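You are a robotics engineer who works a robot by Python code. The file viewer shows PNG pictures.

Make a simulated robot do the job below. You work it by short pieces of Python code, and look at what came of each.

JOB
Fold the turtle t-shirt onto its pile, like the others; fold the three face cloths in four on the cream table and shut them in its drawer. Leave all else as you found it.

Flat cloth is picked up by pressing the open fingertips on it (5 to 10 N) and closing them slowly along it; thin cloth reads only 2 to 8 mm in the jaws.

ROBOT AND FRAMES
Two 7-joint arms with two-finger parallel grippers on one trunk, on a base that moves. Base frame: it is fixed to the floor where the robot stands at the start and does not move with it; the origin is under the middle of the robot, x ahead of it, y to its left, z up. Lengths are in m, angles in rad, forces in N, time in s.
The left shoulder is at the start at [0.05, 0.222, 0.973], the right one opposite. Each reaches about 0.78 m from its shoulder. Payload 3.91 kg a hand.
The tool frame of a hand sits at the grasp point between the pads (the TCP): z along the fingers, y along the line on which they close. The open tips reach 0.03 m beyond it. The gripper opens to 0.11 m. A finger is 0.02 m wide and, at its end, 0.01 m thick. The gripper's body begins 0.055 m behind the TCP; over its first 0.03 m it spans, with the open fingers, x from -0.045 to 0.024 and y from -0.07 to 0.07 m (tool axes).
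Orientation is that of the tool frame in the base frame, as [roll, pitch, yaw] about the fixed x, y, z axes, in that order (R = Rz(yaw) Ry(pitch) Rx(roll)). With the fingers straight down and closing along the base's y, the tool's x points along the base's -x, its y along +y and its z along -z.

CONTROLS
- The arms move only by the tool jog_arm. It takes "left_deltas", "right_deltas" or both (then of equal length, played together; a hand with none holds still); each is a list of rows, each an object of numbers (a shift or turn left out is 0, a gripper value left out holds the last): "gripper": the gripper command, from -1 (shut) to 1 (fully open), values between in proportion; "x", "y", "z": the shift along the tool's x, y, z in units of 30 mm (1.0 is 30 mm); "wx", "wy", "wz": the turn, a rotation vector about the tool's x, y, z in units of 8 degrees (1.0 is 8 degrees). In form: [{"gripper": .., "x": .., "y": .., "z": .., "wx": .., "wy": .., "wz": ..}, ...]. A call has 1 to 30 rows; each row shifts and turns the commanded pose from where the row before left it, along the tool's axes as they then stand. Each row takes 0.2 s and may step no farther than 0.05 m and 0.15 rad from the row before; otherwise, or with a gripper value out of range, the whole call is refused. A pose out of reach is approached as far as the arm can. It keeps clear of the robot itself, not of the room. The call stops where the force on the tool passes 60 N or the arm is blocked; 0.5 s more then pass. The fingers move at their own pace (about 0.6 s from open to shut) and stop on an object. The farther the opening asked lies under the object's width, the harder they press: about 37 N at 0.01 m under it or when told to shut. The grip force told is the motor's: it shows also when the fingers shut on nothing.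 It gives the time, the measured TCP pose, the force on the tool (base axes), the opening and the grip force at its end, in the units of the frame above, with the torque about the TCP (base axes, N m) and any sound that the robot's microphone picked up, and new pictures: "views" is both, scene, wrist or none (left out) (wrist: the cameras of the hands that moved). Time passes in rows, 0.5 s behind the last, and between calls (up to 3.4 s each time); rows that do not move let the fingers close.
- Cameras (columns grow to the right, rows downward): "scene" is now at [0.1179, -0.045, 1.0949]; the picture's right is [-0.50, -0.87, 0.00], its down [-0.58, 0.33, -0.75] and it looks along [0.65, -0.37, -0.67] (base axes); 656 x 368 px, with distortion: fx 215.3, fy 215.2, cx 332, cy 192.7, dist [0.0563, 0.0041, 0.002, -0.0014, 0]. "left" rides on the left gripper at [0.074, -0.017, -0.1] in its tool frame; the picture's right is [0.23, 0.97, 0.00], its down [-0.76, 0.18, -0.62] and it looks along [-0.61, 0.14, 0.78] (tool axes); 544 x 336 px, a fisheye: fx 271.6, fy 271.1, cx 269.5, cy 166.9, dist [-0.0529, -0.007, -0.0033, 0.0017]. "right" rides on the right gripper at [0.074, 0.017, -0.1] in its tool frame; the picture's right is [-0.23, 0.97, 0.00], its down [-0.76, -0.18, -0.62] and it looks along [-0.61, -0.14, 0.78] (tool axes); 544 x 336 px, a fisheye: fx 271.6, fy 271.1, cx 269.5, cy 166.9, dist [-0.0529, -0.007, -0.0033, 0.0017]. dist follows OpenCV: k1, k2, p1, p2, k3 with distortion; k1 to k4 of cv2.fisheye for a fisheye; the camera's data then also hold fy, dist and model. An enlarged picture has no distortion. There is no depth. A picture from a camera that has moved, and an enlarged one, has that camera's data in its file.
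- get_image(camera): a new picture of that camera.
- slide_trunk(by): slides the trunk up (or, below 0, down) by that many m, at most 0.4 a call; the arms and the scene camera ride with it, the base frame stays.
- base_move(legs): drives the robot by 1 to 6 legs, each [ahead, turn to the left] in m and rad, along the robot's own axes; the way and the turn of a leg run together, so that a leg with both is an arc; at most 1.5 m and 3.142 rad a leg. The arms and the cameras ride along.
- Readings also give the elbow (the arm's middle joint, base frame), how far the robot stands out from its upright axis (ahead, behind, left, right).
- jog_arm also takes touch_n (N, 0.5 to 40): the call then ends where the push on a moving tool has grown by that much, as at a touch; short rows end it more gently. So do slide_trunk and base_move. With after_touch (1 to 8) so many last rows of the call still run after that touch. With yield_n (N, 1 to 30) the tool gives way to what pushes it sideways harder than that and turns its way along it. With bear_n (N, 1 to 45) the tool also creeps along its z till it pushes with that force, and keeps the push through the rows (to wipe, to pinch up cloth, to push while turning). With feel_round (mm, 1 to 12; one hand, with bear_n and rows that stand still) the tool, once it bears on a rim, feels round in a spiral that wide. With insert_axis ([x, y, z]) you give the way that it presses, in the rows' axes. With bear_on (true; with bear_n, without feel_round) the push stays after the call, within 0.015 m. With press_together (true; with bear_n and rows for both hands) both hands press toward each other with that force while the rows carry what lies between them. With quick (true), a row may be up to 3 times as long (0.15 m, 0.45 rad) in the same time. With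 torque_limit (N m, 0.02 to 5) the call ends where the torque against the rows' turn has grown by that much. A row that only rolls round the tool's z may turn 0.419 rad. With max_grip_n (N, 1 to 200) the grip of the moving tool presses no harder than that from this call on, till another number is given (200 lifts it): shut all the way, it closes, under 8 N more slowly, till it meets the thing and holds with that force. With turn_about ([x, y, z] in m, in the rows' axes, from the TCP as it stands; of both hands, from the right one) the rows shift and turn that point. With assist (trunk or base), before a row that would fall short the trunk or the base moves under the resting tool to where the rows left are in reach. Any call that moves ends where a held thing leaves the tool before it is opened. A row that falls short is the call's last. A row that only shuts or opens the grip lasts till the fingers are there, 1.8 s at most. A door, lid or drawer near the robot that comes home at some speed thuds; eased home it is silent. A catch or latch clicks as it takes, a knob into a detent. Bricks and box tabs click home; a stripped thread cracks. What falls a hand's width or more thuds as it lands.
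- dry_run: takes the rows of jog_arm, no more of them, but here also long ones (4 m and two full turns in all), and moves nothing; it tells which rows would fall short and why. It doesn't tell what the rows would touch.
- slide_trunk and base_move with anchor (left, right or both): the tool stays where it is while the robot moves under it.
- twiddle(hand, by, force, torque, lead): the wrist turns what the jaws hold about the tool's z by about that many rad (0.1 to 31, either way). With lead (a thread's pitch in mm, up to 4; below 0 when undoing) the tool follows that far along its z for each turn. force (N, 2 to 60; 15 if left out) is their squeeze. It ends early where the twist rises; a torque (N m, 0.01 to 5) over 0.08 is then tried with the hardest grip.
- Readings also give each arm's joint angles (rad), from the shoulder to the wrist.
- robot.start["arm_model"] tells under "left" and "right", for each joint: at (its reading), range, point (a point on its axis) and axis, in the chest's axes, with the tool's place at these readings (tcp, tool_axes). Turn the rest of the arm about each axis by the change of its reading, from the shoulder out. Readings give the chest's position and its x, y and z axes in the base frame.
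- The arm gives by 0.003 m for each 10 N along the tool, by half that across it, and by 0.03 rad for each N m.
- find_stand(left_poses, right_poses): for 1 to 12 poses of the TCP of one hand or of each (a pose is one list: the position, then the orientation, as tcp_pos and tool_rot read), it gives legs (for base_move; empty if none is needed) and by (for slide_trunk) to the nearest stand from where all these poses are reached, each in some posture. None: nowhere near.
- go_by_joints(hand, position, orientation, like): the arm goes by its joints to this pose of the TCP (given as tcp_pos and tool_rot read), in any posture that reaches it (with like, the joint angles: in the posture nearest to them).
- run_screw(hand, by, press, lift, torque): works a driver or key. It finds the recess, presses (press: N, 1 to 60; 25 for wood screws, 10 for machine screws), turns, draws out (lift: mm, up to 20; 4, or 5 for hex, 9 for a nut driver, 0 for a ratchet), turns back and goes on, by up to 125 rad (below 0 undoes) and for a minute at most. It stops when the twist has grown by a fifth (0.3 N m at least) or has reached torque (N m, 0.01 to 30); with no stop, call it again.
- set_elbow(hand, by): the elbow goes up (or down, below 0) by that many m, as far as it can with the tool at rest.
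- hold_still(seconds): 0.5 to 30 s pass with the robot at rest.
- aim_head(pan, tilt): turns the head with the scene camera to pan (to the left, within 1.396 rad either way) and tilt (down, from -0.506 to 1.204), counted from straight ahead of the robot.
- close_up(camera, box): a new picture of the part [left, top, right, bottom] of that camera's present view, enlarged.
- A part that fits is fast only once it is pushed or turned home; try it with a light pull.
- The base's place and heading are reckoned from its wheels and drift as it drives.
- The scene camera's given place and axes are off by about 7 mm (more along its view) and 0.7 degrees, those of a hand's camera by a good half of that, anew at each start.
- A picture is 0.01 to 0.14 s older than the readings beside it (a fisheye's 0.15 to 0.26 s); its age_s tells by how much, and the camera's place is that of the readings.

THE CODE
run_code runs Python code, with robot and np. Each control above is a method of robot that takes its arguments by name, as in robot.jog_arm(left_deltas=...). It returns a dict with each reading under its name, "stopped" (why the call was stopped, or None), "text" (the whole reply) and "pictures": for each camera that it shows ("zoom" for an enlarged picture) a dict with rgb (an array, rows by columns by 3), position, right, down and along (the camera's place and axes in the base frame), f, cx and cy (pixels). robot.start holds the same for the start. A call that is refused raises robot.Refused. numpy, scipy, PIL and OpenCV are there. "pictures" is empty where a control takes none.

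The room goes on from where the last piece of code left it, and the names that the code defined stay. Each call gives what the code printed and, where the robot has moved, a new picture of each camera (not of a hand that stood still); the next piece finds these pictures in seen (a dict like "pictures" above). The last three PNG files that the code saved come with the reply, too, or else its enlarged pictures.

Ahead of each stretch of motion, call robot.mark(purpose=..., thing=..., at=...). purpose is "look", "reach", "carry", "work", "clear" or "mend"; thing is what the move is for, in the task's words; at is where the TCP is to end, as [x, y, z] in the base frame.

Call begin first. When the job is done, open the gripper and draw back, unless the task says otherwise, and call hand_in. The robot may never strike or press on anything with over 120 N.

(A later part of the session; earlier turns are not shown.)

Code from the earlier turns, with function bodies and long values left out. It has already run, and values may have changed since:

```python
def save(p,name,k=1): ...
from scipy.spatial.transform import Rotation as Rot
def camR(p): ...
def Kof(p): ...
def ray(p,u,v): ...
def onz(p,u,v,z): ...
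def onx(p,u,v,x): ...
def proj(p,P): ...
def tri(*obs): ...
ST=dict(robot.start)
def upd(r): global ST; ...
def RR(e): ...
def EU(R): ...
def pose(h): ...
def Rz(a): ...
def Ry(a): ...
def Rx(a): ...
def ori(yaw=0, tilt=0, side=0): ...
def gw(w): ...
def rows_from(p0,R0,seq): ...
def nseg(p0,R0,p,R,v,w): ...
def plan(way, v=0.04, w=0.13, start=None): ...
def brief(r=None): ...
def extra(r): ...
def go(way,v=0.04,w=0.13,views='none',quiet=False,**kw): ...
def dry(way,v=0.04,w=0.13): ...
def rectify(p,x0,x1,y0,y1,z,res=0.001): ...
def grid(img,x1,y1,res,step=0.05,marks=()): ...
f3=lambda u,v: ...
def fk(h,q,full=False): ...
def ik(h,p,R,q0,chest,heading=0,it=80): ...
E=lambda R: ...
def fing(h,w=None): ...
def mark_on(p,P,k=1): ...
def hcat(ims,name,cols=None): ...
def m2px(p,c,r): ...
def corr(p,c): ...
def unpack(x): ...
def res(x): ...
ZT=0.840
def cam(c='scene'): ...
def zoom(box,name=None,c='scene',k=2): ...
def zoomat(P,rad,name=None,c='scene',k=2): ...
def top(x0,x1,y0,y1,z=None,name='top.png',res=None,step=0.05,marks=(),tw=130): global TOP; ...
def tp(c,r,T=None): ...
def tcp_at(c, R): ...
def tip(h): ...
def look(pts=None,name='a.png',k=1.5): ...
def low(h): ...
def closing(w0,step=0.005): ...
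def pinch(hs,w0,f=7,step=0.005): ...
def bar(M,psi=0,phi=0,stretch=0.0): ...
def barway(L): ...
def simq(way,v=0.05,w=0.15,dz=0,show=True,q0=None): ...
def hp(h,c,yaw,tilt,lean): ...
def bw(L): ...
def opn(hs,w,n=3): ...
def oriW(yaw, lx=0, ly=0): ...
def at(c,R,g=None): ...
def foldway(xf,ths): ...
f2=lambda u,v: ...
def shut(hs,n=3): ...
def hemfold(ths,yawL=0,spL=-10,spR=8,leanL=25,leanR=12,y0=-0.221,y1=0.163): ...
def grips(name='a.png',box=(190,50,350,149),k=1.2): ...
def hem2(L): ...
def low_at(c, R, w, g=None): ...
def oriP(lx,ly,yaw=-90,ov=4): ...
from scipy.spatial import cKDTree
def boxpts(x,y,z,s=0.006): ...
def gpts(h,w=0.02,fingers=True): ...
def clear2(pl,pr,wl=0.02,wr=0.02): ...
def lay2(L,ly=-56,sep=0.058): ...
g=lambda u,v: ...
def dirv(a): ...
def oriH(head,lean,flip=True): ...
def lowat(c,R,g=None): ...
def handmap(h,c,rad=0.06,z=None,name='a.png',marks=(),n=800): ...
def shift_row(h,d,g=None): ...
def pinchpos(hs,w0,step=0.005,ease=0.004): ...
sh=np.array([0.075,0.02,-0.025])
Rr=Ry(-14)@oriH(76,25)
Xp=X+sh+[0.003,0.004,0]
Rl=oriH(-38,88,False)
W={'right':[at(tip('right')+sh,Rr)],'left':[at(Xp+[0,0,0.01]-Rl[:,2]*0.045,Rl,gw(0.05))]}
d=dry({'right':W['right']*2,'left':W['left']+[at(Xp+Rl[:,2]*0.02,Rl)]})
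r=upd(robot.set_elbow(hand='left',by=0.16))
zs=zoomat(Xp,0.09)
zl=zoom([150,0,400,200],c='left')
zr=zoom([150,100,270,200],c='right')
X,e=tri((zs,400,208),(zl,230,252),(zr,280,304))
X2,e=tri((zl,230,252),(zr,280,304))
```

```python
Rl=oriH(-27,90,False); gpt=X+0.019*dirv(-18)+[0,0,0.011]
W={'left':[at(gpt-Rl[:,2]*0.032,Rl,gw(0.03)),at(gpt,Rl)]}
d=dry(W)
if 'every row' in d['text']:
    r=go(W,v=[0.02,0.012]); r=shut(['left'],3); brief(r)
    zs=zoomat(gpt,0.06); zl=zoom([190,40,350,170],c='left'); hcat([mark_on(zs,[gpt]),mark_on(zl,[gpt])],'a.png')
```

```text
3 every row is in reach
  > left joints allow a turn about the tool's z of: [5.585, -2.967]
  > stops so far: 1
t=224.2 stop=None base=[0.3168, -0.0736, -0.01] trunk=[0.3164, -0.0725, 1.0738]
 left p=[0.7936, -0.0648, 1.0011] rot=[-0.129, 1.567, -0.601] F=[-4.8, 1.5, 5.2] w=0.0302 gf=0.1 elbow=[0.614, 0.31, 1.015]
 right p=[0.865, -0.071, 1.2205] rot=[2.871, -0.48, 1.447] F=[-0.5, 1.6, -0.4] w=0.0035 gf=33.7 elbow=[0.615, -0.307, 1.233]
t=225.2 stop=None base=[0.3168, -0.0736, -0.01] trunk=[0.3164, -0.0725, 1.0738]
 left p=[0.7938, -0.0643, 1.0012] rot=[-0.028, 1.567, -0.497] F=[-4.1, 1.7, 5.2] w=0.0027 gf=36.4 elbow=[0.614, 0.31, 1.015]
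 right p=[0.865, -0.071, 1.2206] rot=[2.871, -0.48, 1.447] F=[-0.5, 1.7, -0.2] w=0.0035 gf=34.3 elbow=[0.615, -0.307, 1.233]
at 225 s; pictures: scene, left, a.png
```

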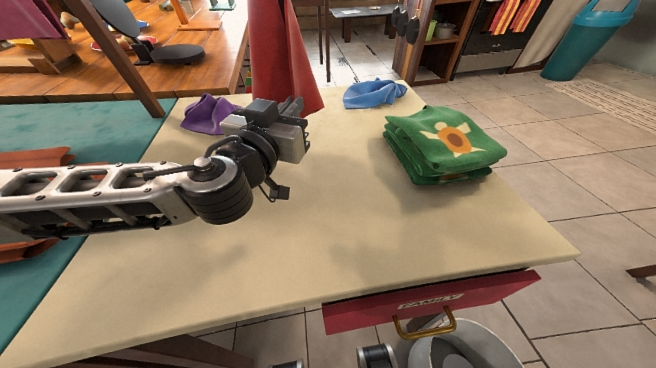

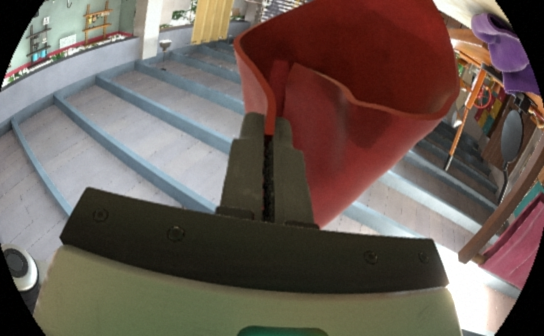

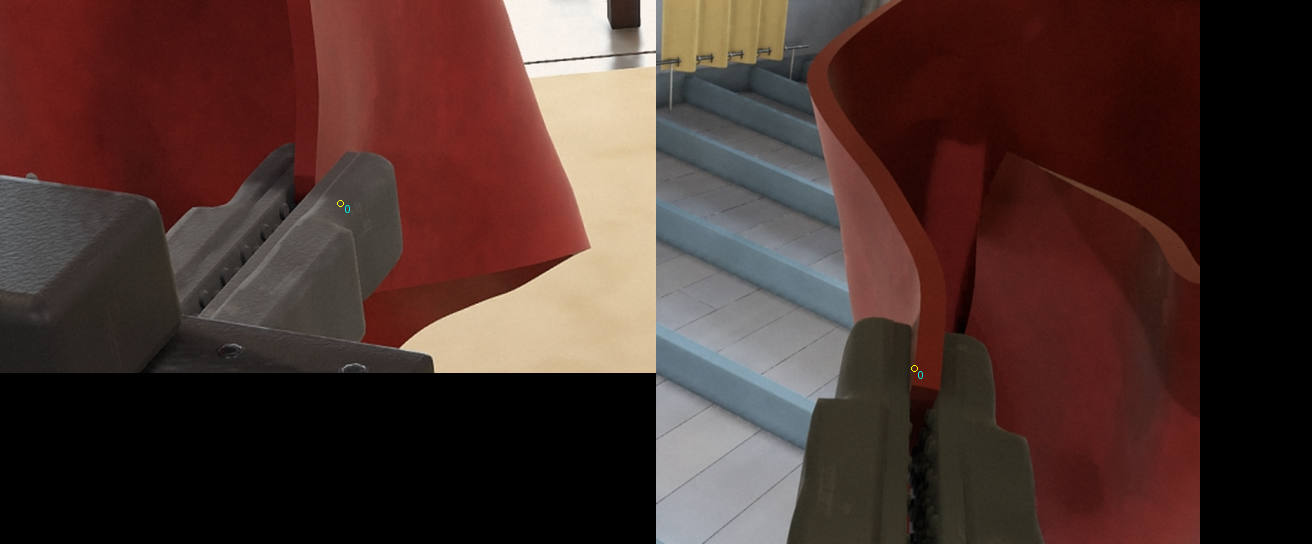

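```python
def slerpR(A,B,s): return A@Rot.from_rotvec(Rot.from_matrix(A.T@B).as_rotvec()*s).as_matrix()
tl,tr=tip('left'),tip('right'); L0=np.linalg.norm(tl-tr); print(L0)
Rl0=pose('left')[1]; Rr0=pose('right')[1]
def spread(Mend,L,Rl1,Rr1,ss=(0.2,0.4,0.6,0.8,1.0),zmid=0.012):
    tl,tr=tip('left'),tip('right'); M0=(tl+tr)/2; d0=(tl-tr)/np.linalg.norm(tl-tr); d1=np.array([0,1.,0]); Rl0=pose('left')[1]; Rr0=pose('right')[1]
    ax=np.cross(d0,d1); an=np.arctan2(np.linalg.norm(ax),d0@d1); ax/=np.linalg.norm(ax); W={'left':[],'right':[]}
    for s in ss:
        d=Rot.from_rotvec(ax*an*s).apply(d0); M=M0+(np.array(Mend)-M0)*s+[0,0,zmid*np.sin(np.pi*s)]
        W['left'].append(at(M+d*L/2,slerpR(Rl0,Rl1,s))); W['right'].append(at(M-d*L/2,slerpR(Rr0,Rr1,s)))
    return W
W=spread([0.82,-0.04,1.115],0.2,oriW(-90,5,-14),oriW(0,35))
print([clear2(a,b) for a,b in zip(W['left'],W['right'])]); d=dry(W)
if 'every row' in d['text']:
    robot.mark(purpose='work',thing='red face cloth: spread it by two corners',at=[0.82,0.06,1.145])
    r=go(W,v=0.025,w=0.11); r=upd(robot.hold_still(seconds=1.0)); zs=zoom([170,0,440,165],'a.png')
```

```text
0.20195197000315876
[(0.1684, 0.937, 1.242), (0.1711, 0.995, 1.248), (0.144, 1.063, 1.227), (0.1149, 1.135, 1.2), (0.1054, 1.185, 1.155)]
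15 every row is in reach
  > left joints allow a turn about the tool's z of: [2.269, -4.014]
  > right joints allow a turn about the tool's z of: [4.887, -1.047]
  > stops so far: 1
t=229.9 stop=None base=[0.3168, -0.0736, -0.01] trunk=[0.3163, -0.0723, 1.073]
 left p=[0.8171, 0.0668, 1.1448] rot=[3.051, 0.25, 1.565] F=[-1.3, -0.8, -1.3] w=0.0027 gf=37.1 elbow=[0.579, 0.278, 1.241]
 right p=[0.8024, -0.1383, 1.1406] rot=[-3.138, 0.609, -3.14] F=[-1.1, 6.0, 2.3] w=0.0035 gf=34.2 elbow=[0.595, -0.401, 1.229]
at 231 s; pictures: scene, right, left, a.png
```

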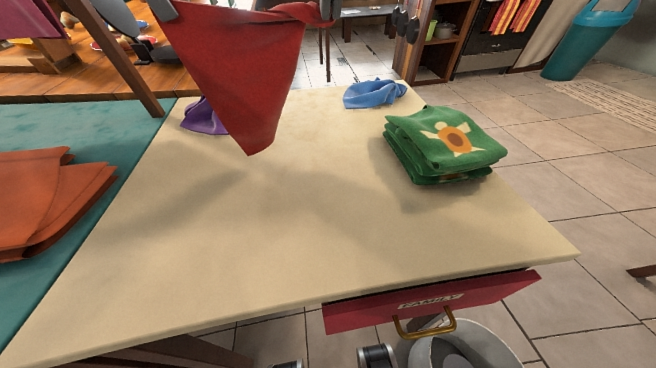

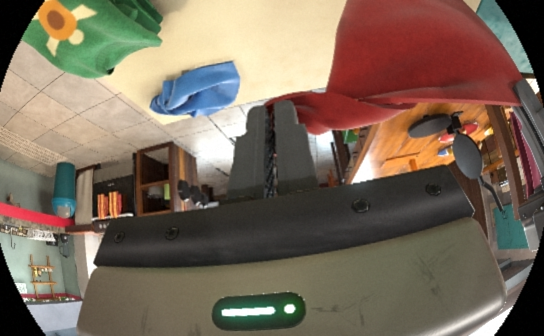

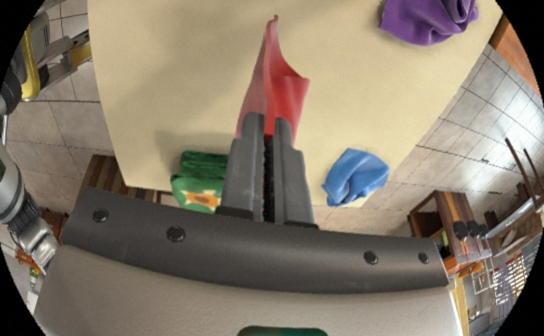

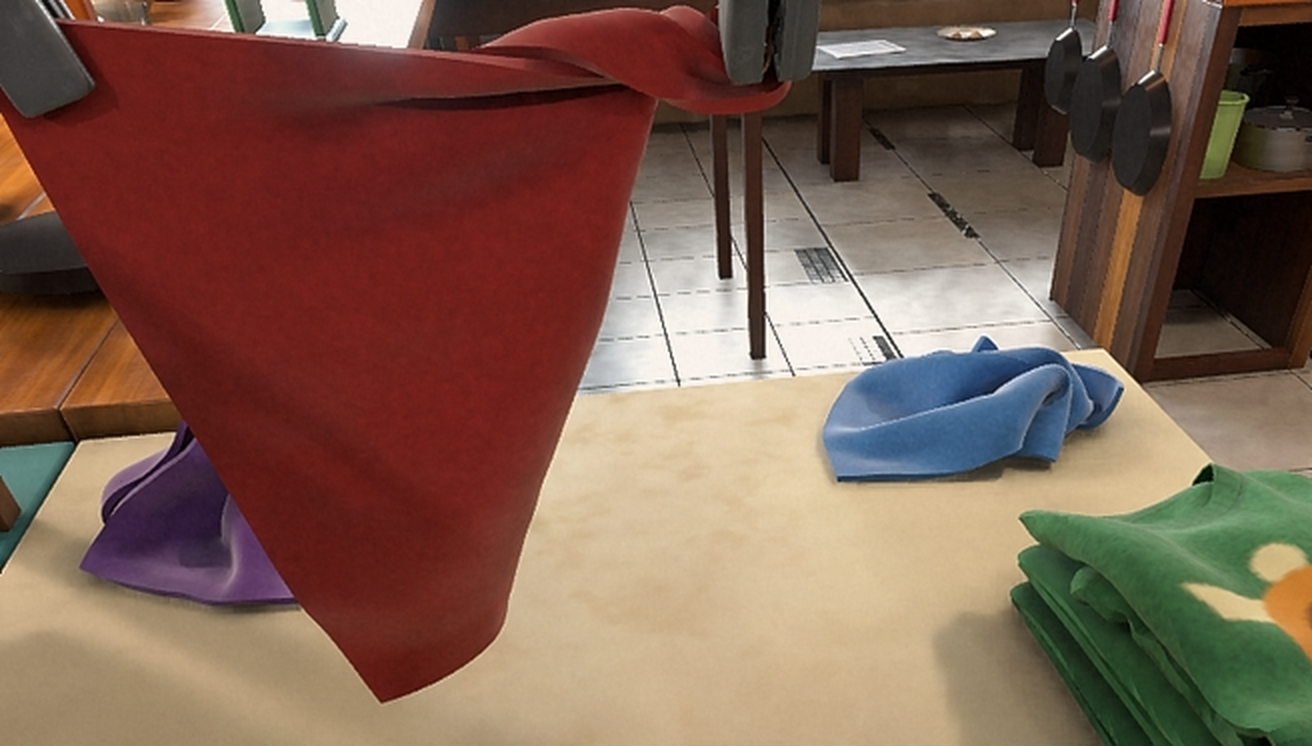

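```python
robot.mark(purpose='mend',thing='red face cloth: twisted corner',at=[0.80,-0.16,1.08])
W={'left':[at([0.825,0.05,1.16],oriW(-90,10,0)),at([0.83,0.04,1.195],oriW(-90,14,14))],'right':[at([0.825,-0.125,1.085],oriW(-15,30,15)),at([0.83,-0.075,1.05],oriW(-30,25,35))]}
print([clear2(a,b) for a,b in zip(W['left'],W['right'])]); d=dry(W)
if 'every row' in d['text']:
    r=go(W,v=0.025,w=0.11,quiet=True); r=opn(['right'],0.04,3)
    r=go({'right':[at([0.80,-0.17,1.03],oriH(50,65,False))]},v=0.03); r=upd(robot.hold_still(seconds=2.5))
    zs=zoom([190,0,430,150],'a.png'); zr=cam('right'); 
```

```text
[(0.0903, 1.232, 1.12), (0.0841, 1.248, 1.066)]
9 every row is in reach
  > left joints allow a turn about the tool's z of: [2.094, -4.014]
  > right joints allow a turn about the tool's z of: [4.189, -1.745]
  > stops so far: 1
  > right joints allow a turn about the tool's z of: [5.934, -0.175]
  > stops so far: 1
t=237.7 stop=None base=[0.3168, -0.0736, -0.01] trunk=[0.3164, -0.0725, 1.074]
 left p=[0.8228, 0.0333, 1.2224] rot=[2.901, -0.246, 1.574] F=[0.5, 2.2, -0.1] w=0.0027 gf=36.9 elbow=[0.574, 0.161, 1.291]
 right p=[0.782, -0.1911, 1.0424] rot=[-3.138, 1.134, -2.265] F=[-3.6, 0.8, 2.6] w=0.0402 gf=0.1 elbow=[0.505, -0.557, 1.093]
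at 241 s; pictures: scene, right, left, a.png
```

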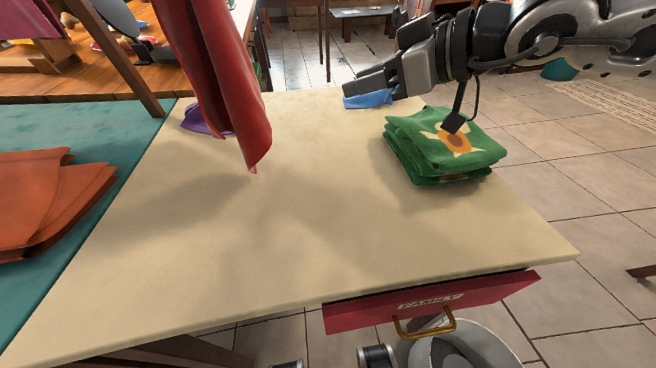

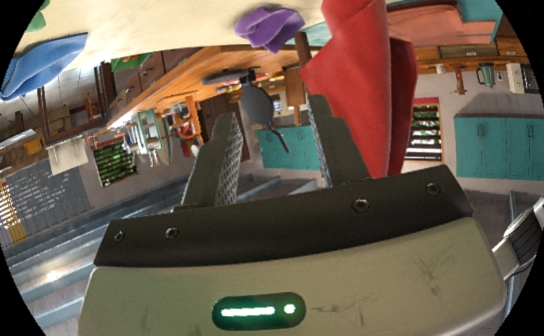

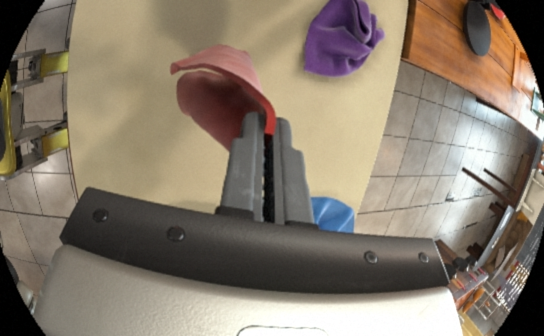

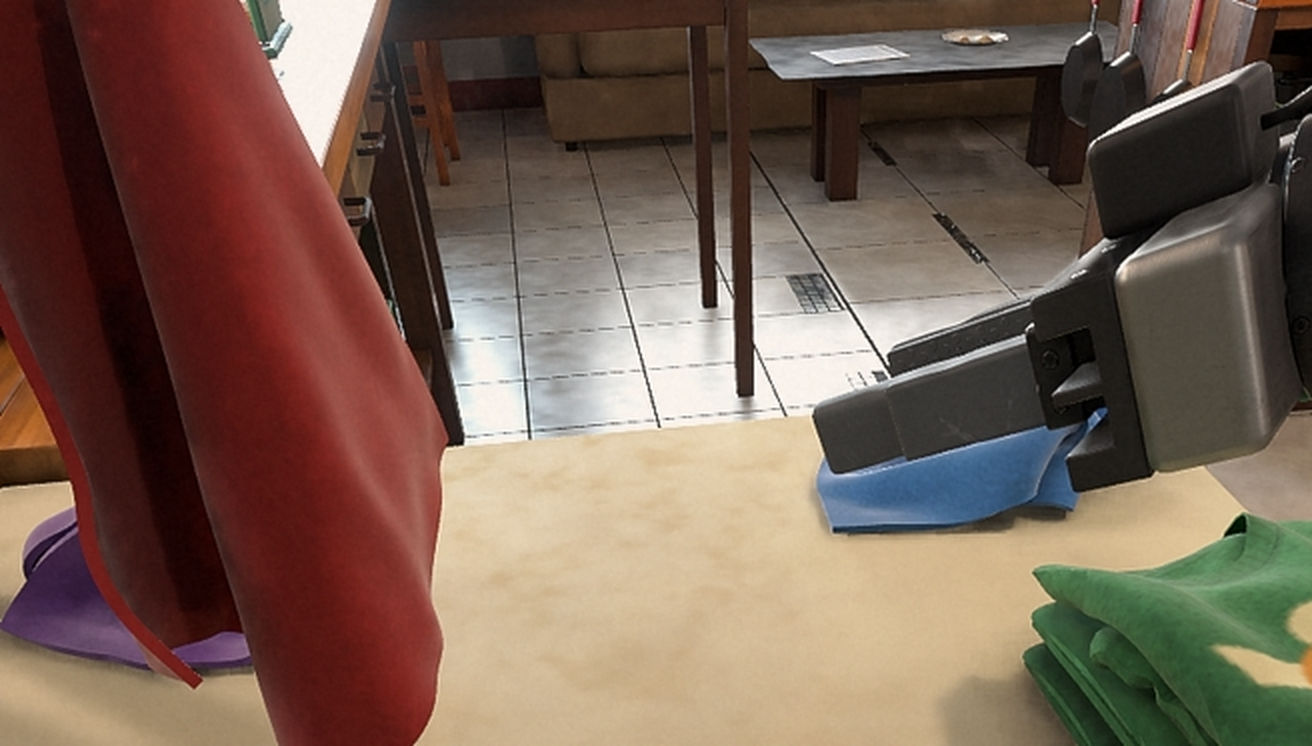

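```python
zs=zoom([130,40,370,185],'a.png'); zr=zoom([280,0,450,190],c='right'); zl=zoom([160,20,300,160],c='left')
hcat([mark_on(zr,[[0,0,0]],1.5),mark_on(zl,[[0,0,0]],1.5)],'b.png')
```

```text
at 245 s; pictures: a.png, b.png
```

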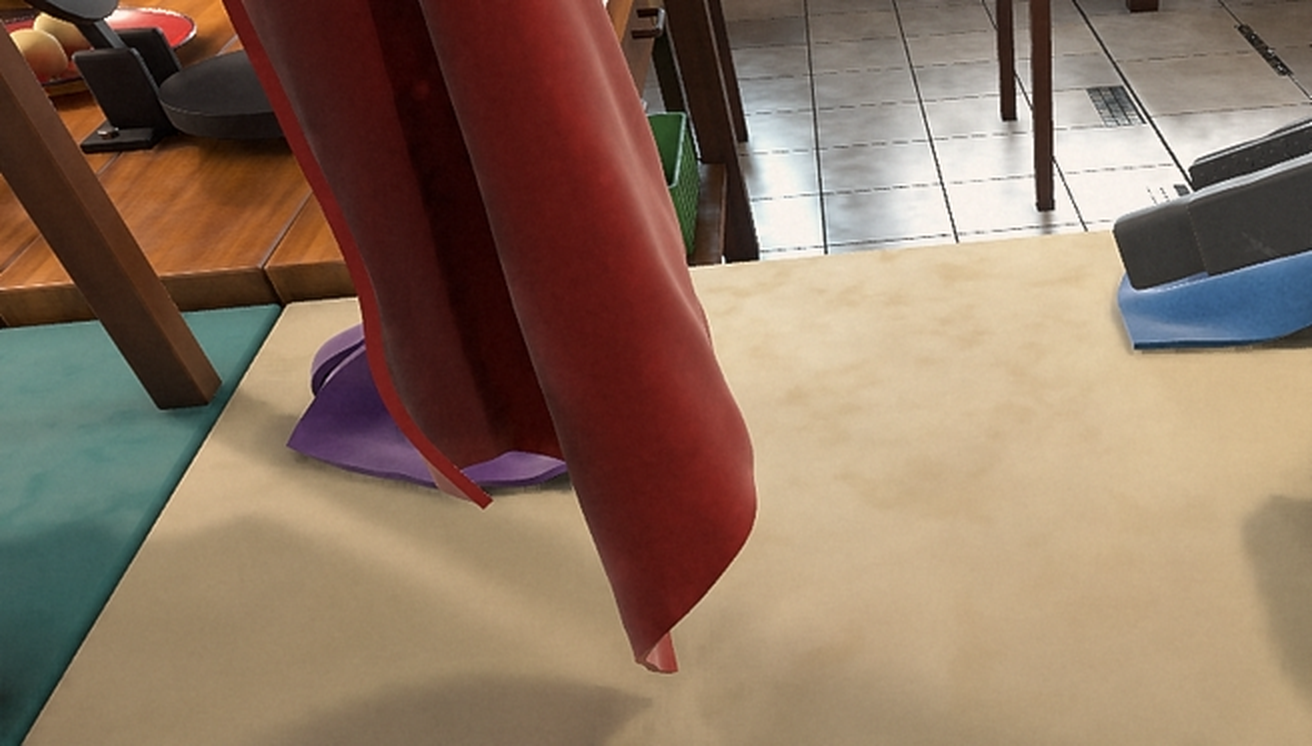

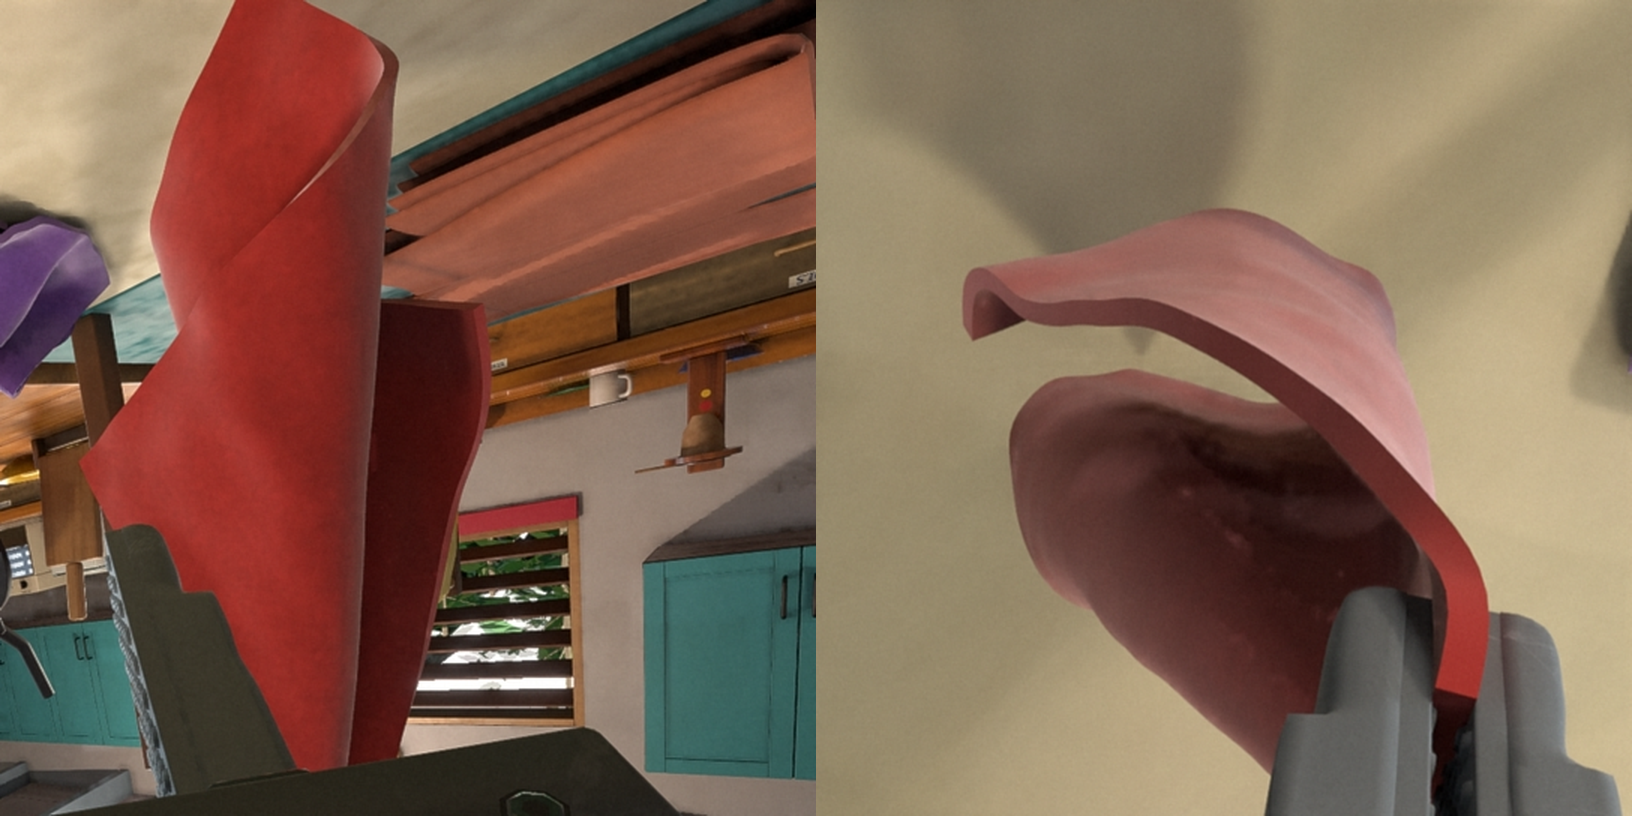

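```python
o,dd=ray(zr,82/1.5,460/1.5); tl=tip('left')
for t in np.arange(0.2,0.5,0.03):
    P=o+dd*t; print(np.round(P,3),round(np.linalg.norm(P-tl),3),proj(zs,P)[0]*2)
print(tri((zs,*f2(487,502)),(zl,(975-816)/1.5,338/1.5)))
```

```text
[ 0.813 -0.121  1.004] 0.25 [1008.8968  300.8575]
[ 0.831 -0.097  1.002] 0.236 [934.5286 289.8204]
[ 0.849 -0.073  0.999] 0.226 [864.4683 279.4226]
[ 0.868 -0.05   0.997] 0.22 [798.3522 269.6102]
[ 0.886 -0.026  0.995] 0.218 [735.8563 260.3351]
[ 0.904 -0.003  0.992] 0.22 [676.6911 251.5543]
[0.923 0.021 0.99 ] 0.225 [620.5974 243.2293]
[0.941 0.045 0.987] 0.235 [567.342  235.3256]
[0.959 0.068 0.985] 0.248 [516.7148 227.8119]
[0.978 0.092 0.982] 0.263 [468.5259 220.6601]
(array([0.7718, 0.0501, 0.9753]), [0.0024, 0.0024])
at 245 s; pictures: none, as the robot has not moved
```

```python
Rl0=pose('left')[1]; tl=tip('left'); Xp=np.array([0.80,-0.012,0.995])
Rr=oriH(88,88,True)
W={'left':[at(tl+[0.012,0.005,0],Rz(-45)@Rl0),at(tl+[0.025,0.01,0],Rz(-90)@Rl0)],'right':[at([0.80,-0.13,1.03],slerpR(pose('right')[1],Rr,0.5)),at(Xp+[0,0,0.012]-Rr[:,2]*0.055,Rr,gw(0.04))]}
print([clear2(a,b) for a,b in zip(W['left'],W['right'])]); d=dry(W,w=0.145); simq(W)
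```

```text
[(0.198, 1.247, 1.009), (0.2037, 1.247, 0.967)]
22 every row is in reach
left 0 [ 2.41  0.13 -1.95  0.9   2.02 -1.86 -1.03] 0.0
left 3 [ 2.41  0.2  -1.91  0.97  2.   -1.8  -1.22] 0.0
left 6 [ 2.4   0.26 -1.86  1.03  2.   -1.75 -1.43] 0.0
left 9 [ 2.38  0.31 -1.82  1.05  2.   -1.71 -1.66] 0.0
left 12 [ 2.35  0.35 -1.77  1.04  2.01 -1.7  -1.9 ] 0.0
left 15 [ 2.31  0.37 -1.72  1.    2.03 -1.7  -2.16] 0.0
left 18 [ 2.27  0.36 -1.68  0.92  2.05 -1.73 -2.43] 0.0
left 19 [ 2.26  0.36 -1.66  0.89  2.06 -1.74 -2.52] 0.0
right 0 [ 1.71  1.1  -1.52  2.12 -1.61  0.6  -2.79] 0.0
right 3 [ 1.72  1.01 -1.5   1.98 -1.31  0.74 -2.62] 0.0
right 6 [ 1.7   0.94 -1.48  1.83 -1.05  0.84 -2.44] 0.0
right 9 [ 1.66  0.87 -1.47  1.7  -0.82  0.91 -2.25] 0.0
right 12 [ 1.59  0.83 -1.48  1.63 -0.62  0.9  -2.04] 0.0
right 15 [ 1.5   0.79 -1.48  1.6  -0.42  0.84 -1.84] 0.0
right 18 [ 1.4   0.77 -1.48  1.62 -0.23  0.73 -1.64] 0.0
right 19 [ 1.37  0.77 -1.47  1.63 -0.16  0.69 -1.58] 0.0
at 245 s; pictures: scene
```

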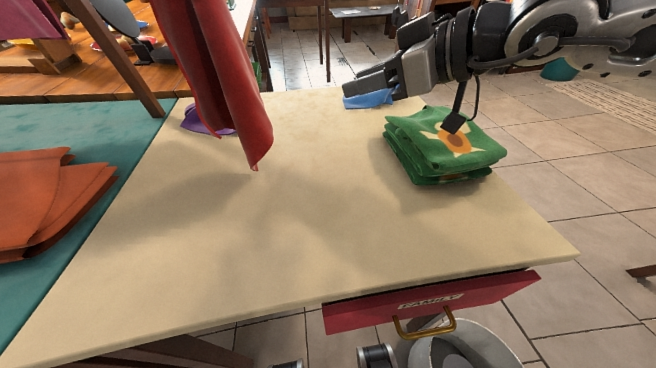

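```python
r=go({h:W[h][:1] for h in W},w=0.145)
if ST['right_elbow'][2]>1.02:
    r=go({h:W[h][1:] for h in W},w=0.145); r=upd(robot.hold_still(seconds=3.0))
def three(P,rad=0.08,hs=('left','right'),name='a.png'):
    Z={'scene':zoomat(P,rad*1.2)}
    for h in hs:
        try: Z[h]=zoomat(P,rad,c=h)
        except Exception as e: print(h,e)
    hcat([mark_on(z,[P]) for z in Z.values()],name); return Z
Z=three(Xp)
```

```text
> left joints allow a turn about the tool's z of: [1.396, -4.887]
  > right joints allow a turn about the tool's z of: [6.109, -0.873]
  > stops so far: 1
t=247.3 stop=None base=[0.3168, -0.0735, -0.01] trunk=[0.3163, -0.0723, 1.0732]
 left p=[0.8318, 0.0457, 1.2224] rot=[2.897, -0.253, 0.784] F=[-1.6, 1.8, 0.9] w=0.0027 gf=37.1 elbow=[0.571, 0.221, 1.281]
 right p=[0.797, -0.1548, 1.0453] rot=[2.112, -0.103, 2.948] F=[-3.3, 1.3, 0.9] w=0.0402 gf=0.0 elbow=[0.568, -0.511, 1.096]
  > left joints allow a turn about the tool's z of: [0.524, -5.76]
  > right joints allow a turn about the tool's z of: [5.411, -2.094]
  > stops so far: 1
t=250.1 stop=None base=[0.3168, -0.0736, -0.01] trunk=[0.3164, -0.0724, 1.0731]
 left p=[0.8479, 0.0573, 1.2222] rot=[2.902, -0.246, 0.004] F=[-1.9, 2.2, 2.3] w=0.0027 gf=37.0 elbow=[0.594, 0.233, 1.252]
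 right p=[0.7972, -0.0976, 1.0098] rot=[-2.899, -1.538, 1.293] F=[-4.6, 3.6, 2.1] w=0.0402 gf=0.0 elbow=[0.585, -0.49, 1.028]
at 254 s; pictures: scene, right, left, a.png
```

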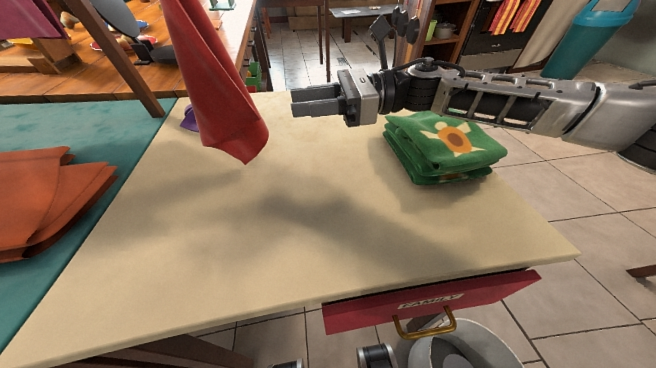

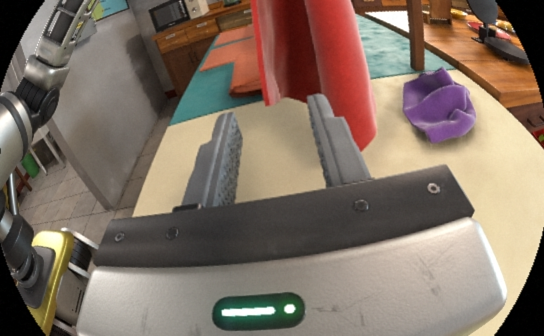

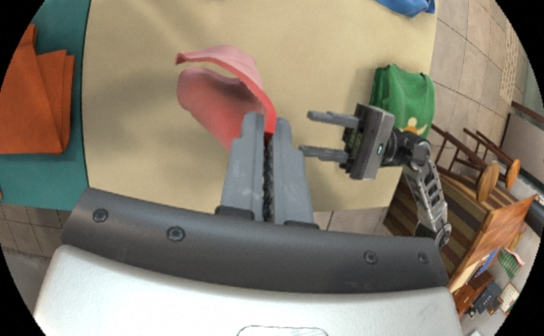

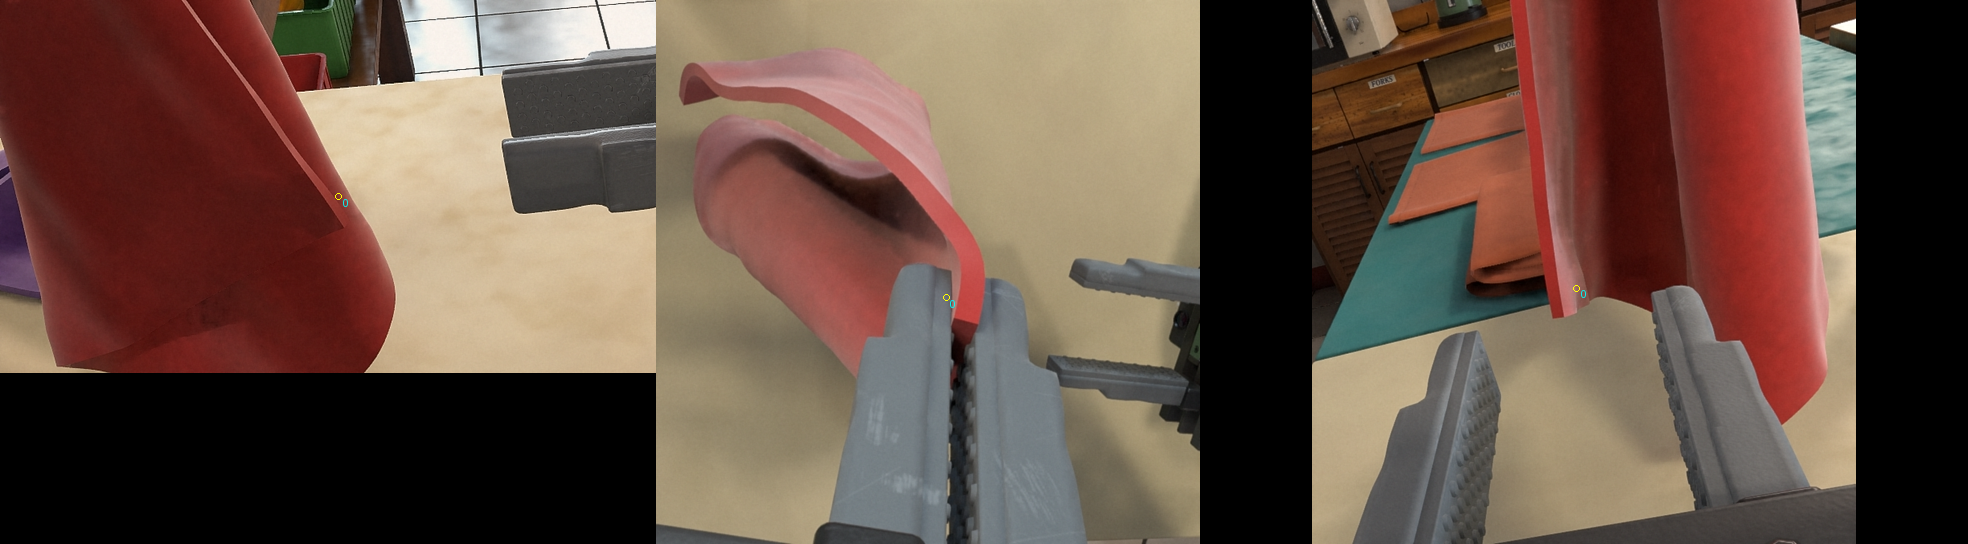

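```python
X,e=tri((Z['scene'],342,228),(Z['right'],1557-1312,317)); print(X,e)
print(tri((Z['scene'],245,250),(Z['right'],1583-1312,305)))
def epi(pa,uva,pb,line):
    # point on ray a whose picture in b lies nearest to the polyline
    o,d=ray(pa,*uva); ts=np.arange(0.05,0.9,0.0005); P=o+ts[:,None]*d; uv=proj(pb,P)
    L=np.vstack([np.linspace(line[i],line[i+1],100) for i in range(len(line)-1)]); dist=cKDTree(L).query(uv)[0]; i=dist.argmin(); return P[i],round(dist[i],1)
for uv in[(290,160),(245,95),(180,0)]: print(epi(Z['scene'],uv,Z['right'],[(245,317),(228,230),(215,130),(206,0)]))
```

```text
[ 0.7919 -0.0123  0.9874] [0.0008, 0.0008]
(array([0.8011, 0.0215, 0.9751]), [0.0036, 0.0036])
(array([ 0.793 , -0.0022,  1.0116]), np.float64(0.7))
(array([0.795 , 0.0053, 1.0313]), np.float64(0.5))
(array([0.7998, 0.0155, 1.0568]), np.float64(0.7))
at 254 s; pictures: none, as the robot has not moved
```

```python
Rr=oriH(84,80,True); gpt=np.array([0.7955,0.0085,0.992])
W={'right':[at(gpt-Rr[:,2]*0.035,Rr,gw(0.03)),at(gpt,Rr)]}
r=go(W,v=[0.02,0.012],quiet=True); r=shut(['right'],3); brief(r)
Z=three(gpt,0.05,('right',)); print(np.linalg.norm(tip('left')-tip('right')))
```

```text
> right joints allow a turn about the tool's z of: [5.411, -2.269]
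  > stops so far: 1
t=256.8 stop=None base=[0.3168, -0.0736, -0.01] trunk=[0.3164, -0.0724, 1.0736]
 left p=[0.8478, 0.0571, 1.2224] rot=[2.902, -0.246, 0.005] F=[-0.5, 2.9, 2.5] w=0.0027 gf=36.3 elbow=[0.593, 0.233, 1.252]
 right p=[0.7922, -0.0205, 0.9975] rot=[3.128, -1.393, 1.473] F=[-2.9, 2.5, 0.6] w=0.0027 gf=37.1 elbow=[0.618, -0.449, 1.062]
0.21449575884585015
at 257 s; pictures: scene, right, a.png
```

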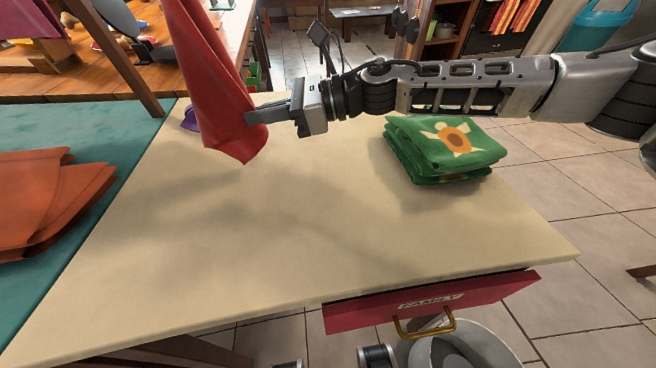

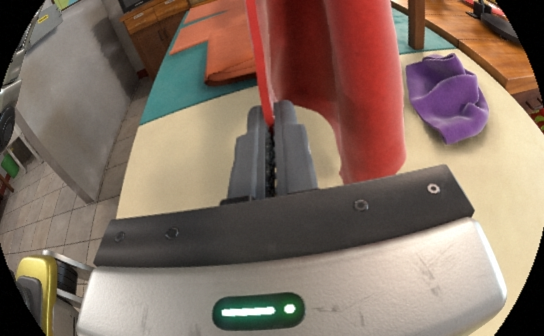

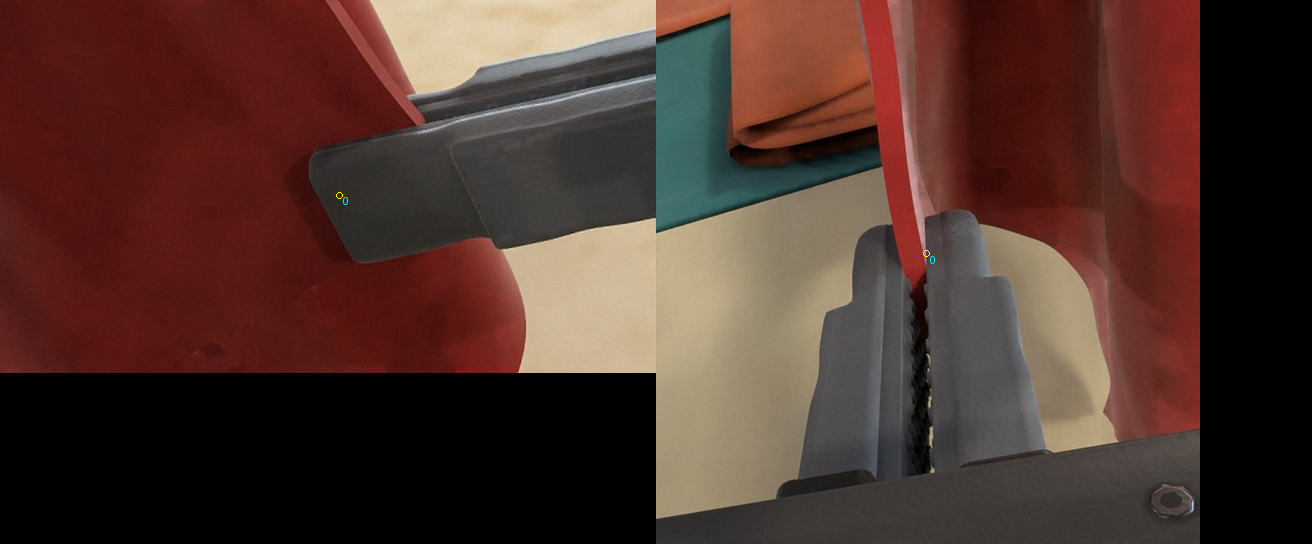

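```python
W=spread([0.82,-0.04,1.105],0.217,oriW(-90,0,-12),oriW(-90,0,10),zmid=0.018)
print([clear2(a,b) for a,b in zip(W['left'],W['right'])]); d=dry(W)
if 'every row' in d['text']:
    robot.mark(purpose='work',thing='red face cloth: spread it and fold it in half',at=[0.82,0.07,1.135])
    r=go(W,v=0.025,w=0.11); r=upd(robot.hold_still(seconds=1.0)); zs=zoom([130,0,440,175],'a.png')
```

```text
[(0.1536, 1.257, 1.006), (0.1467, 1.257, 1.054), (0.1269, 1.24, 1.101), (0.118, 1.214, 1.143), (0.1157, 1.183, 1.181)]
15 every row is in reach
  > left joints allow a turn about the tool's z of: [2.094, -4.189]
  > right joints allow a turn about the tool's z of: [4.014, -2.269]
  > stops so far: 1
t=260.2 stop=None base=[0.3168, -0.0736, -0.01] trunk=[0.3163, -0.0726, 1.0736]
 left p=[0.8192, 0.0749, 1.1343] rot=[-3.135, 0.204, 1.571] F=[0.7, 2.9, 0.5] w=0.0027 gf=36.9 elbow=[0.589, 0.266, 1.238]
 right p=[0.8203, -0.1542, 1.1343] rot=[3.138, -0.18, 1.573] F=[-2.4, 1.8, -1.4] w=0.0027 gf=37.3 elbow=[0.578, -0.339, 1.276]
at 261 s; pictures: scene, right, left, a.png
```

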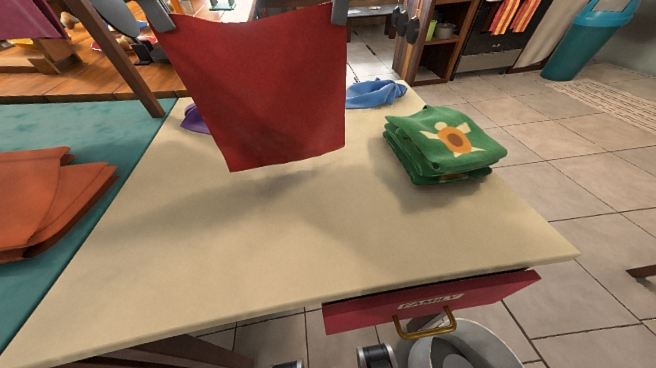

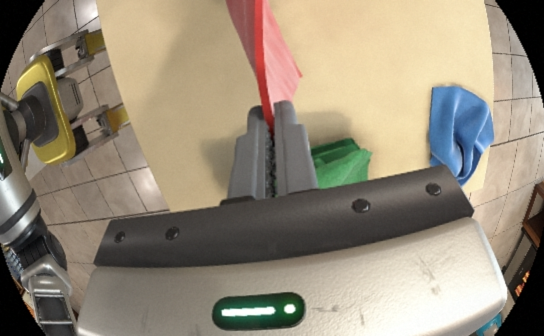

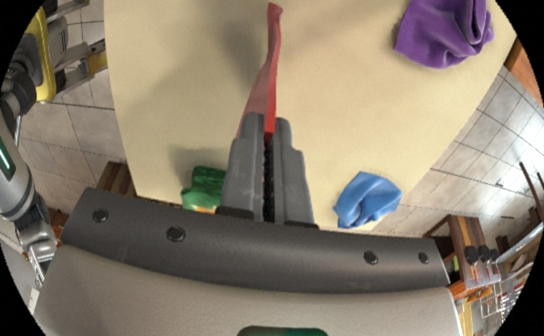

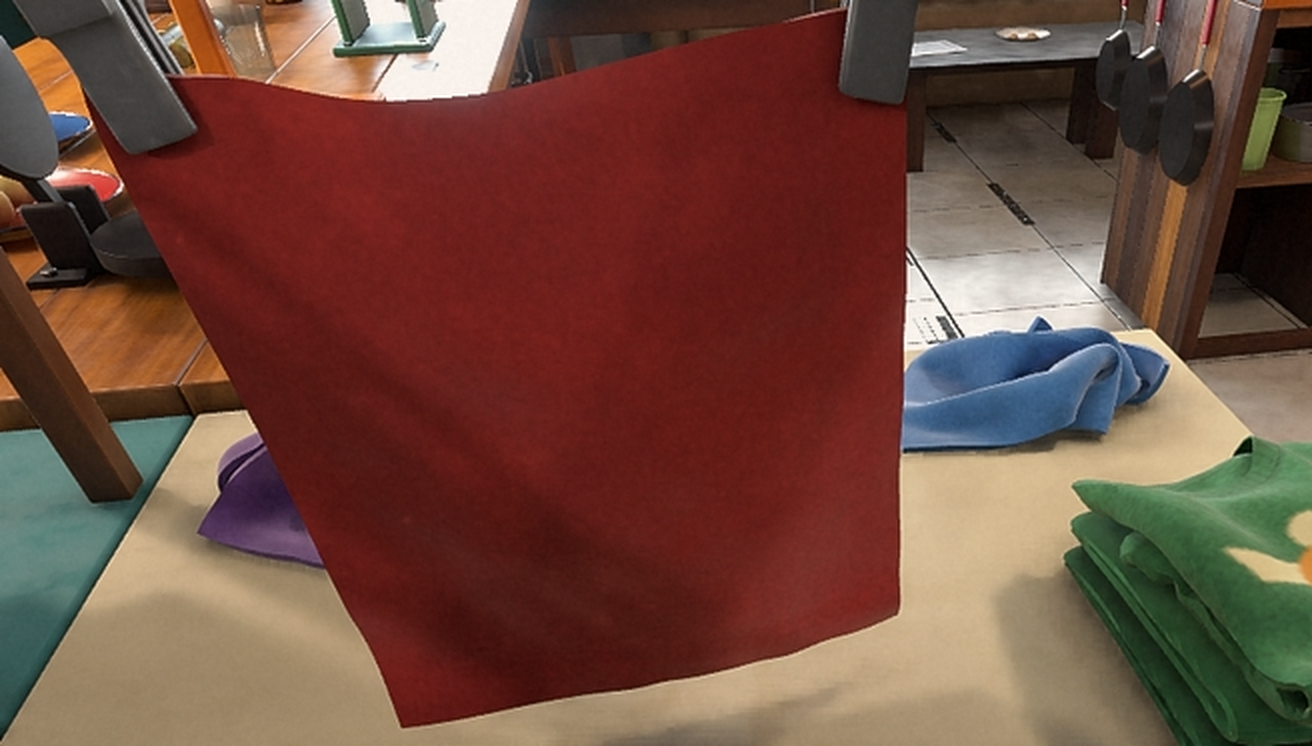

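```python
b1=onx(zs,*f2(402,727),0.82); b2=onx(zs,*f2(899,613),0.822); t1=onx(zs,*f2(170,75),0.82); t2=onx(zs,*f2(845,10),0.82); print(b1,b2,t1,t2,tip('left'),tip('right'))
def pair(L,yc,sep,ll=-12,lr=10,yl=-90,yr=-90):
    return {'left':[at([x,yc+sep/2,z],oriW(yl,lx,ll)) for x,z,lx in L],'right':[at([x,yc-sep/2,z],oriW(yr,lx,lr)) for x,z,lx in L]}
ell=1.105-(b1[2]+b2[2])/2; print('free length',ell)
def layback(x0,ell):
    h=ZT+ell
    return [(x0+0.015,h+0.012,0),(x0-0.05,h-0.05,8),(x0-0.125,h-0.122,5),(x0-0.112,h-0.135,-10),(x0-0.07,ZT+0.075,-25),(x0-0.035,ZT+0.04,-35)]
W=pair(layback(0.745,ell),-0.04,0.223); d=dry(W)
if 'every row' in d['text'] and 0.2<ell<0.25:
    r=go(W,v=0.02,w=0.1); top(0.55,0.87,-0.24,0.16,z=ZT+0.004,step=0.02); look()
```

```text
[0.82   0.0862 0.86  ] [ 0.822  -0.1666  0.8942] [0.82   0.0613 1.1195] [ 0.82   -0.1425  1.1267] [0.8191 0.0686 1.1052] [ 0.8203 -0.1491  1.1048]
free length 0.22791868103273905
16 every row is in reach
  > left joints allow a turn about the tool's z of: [2.269, -4.189]
  > right joints allow a turn about the tool's z of: [4.014, -2.269]
  > stops so far: 1
t=266.6 stop=None base=[0.3168, -0.0735, -0.01] trunk=[0.316, -0.0724, 1.0741]
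 left p=[0.7269, 0.0756, 0.9036] rot=[-2.536, 0.213, 1.573] F=[0.0, 2.2, 0.6] w=0.0027 gf=37.1 elbow=[0.625, 0.29, 1.135]
 right p=[0.7259, -0.1563, 0.9038] rot=[-2.531, -0.169, 1.572] F=[-0.9, 2.9, -1.6] w=0.0027 gf=36.9 elbow=[0.64, -0.373, 1.152]
top: x=0.8700-row*0.000320, y=0.1600-col*0.000320
at 267 s; pictures: scene, right, left, top.png, a.png
```

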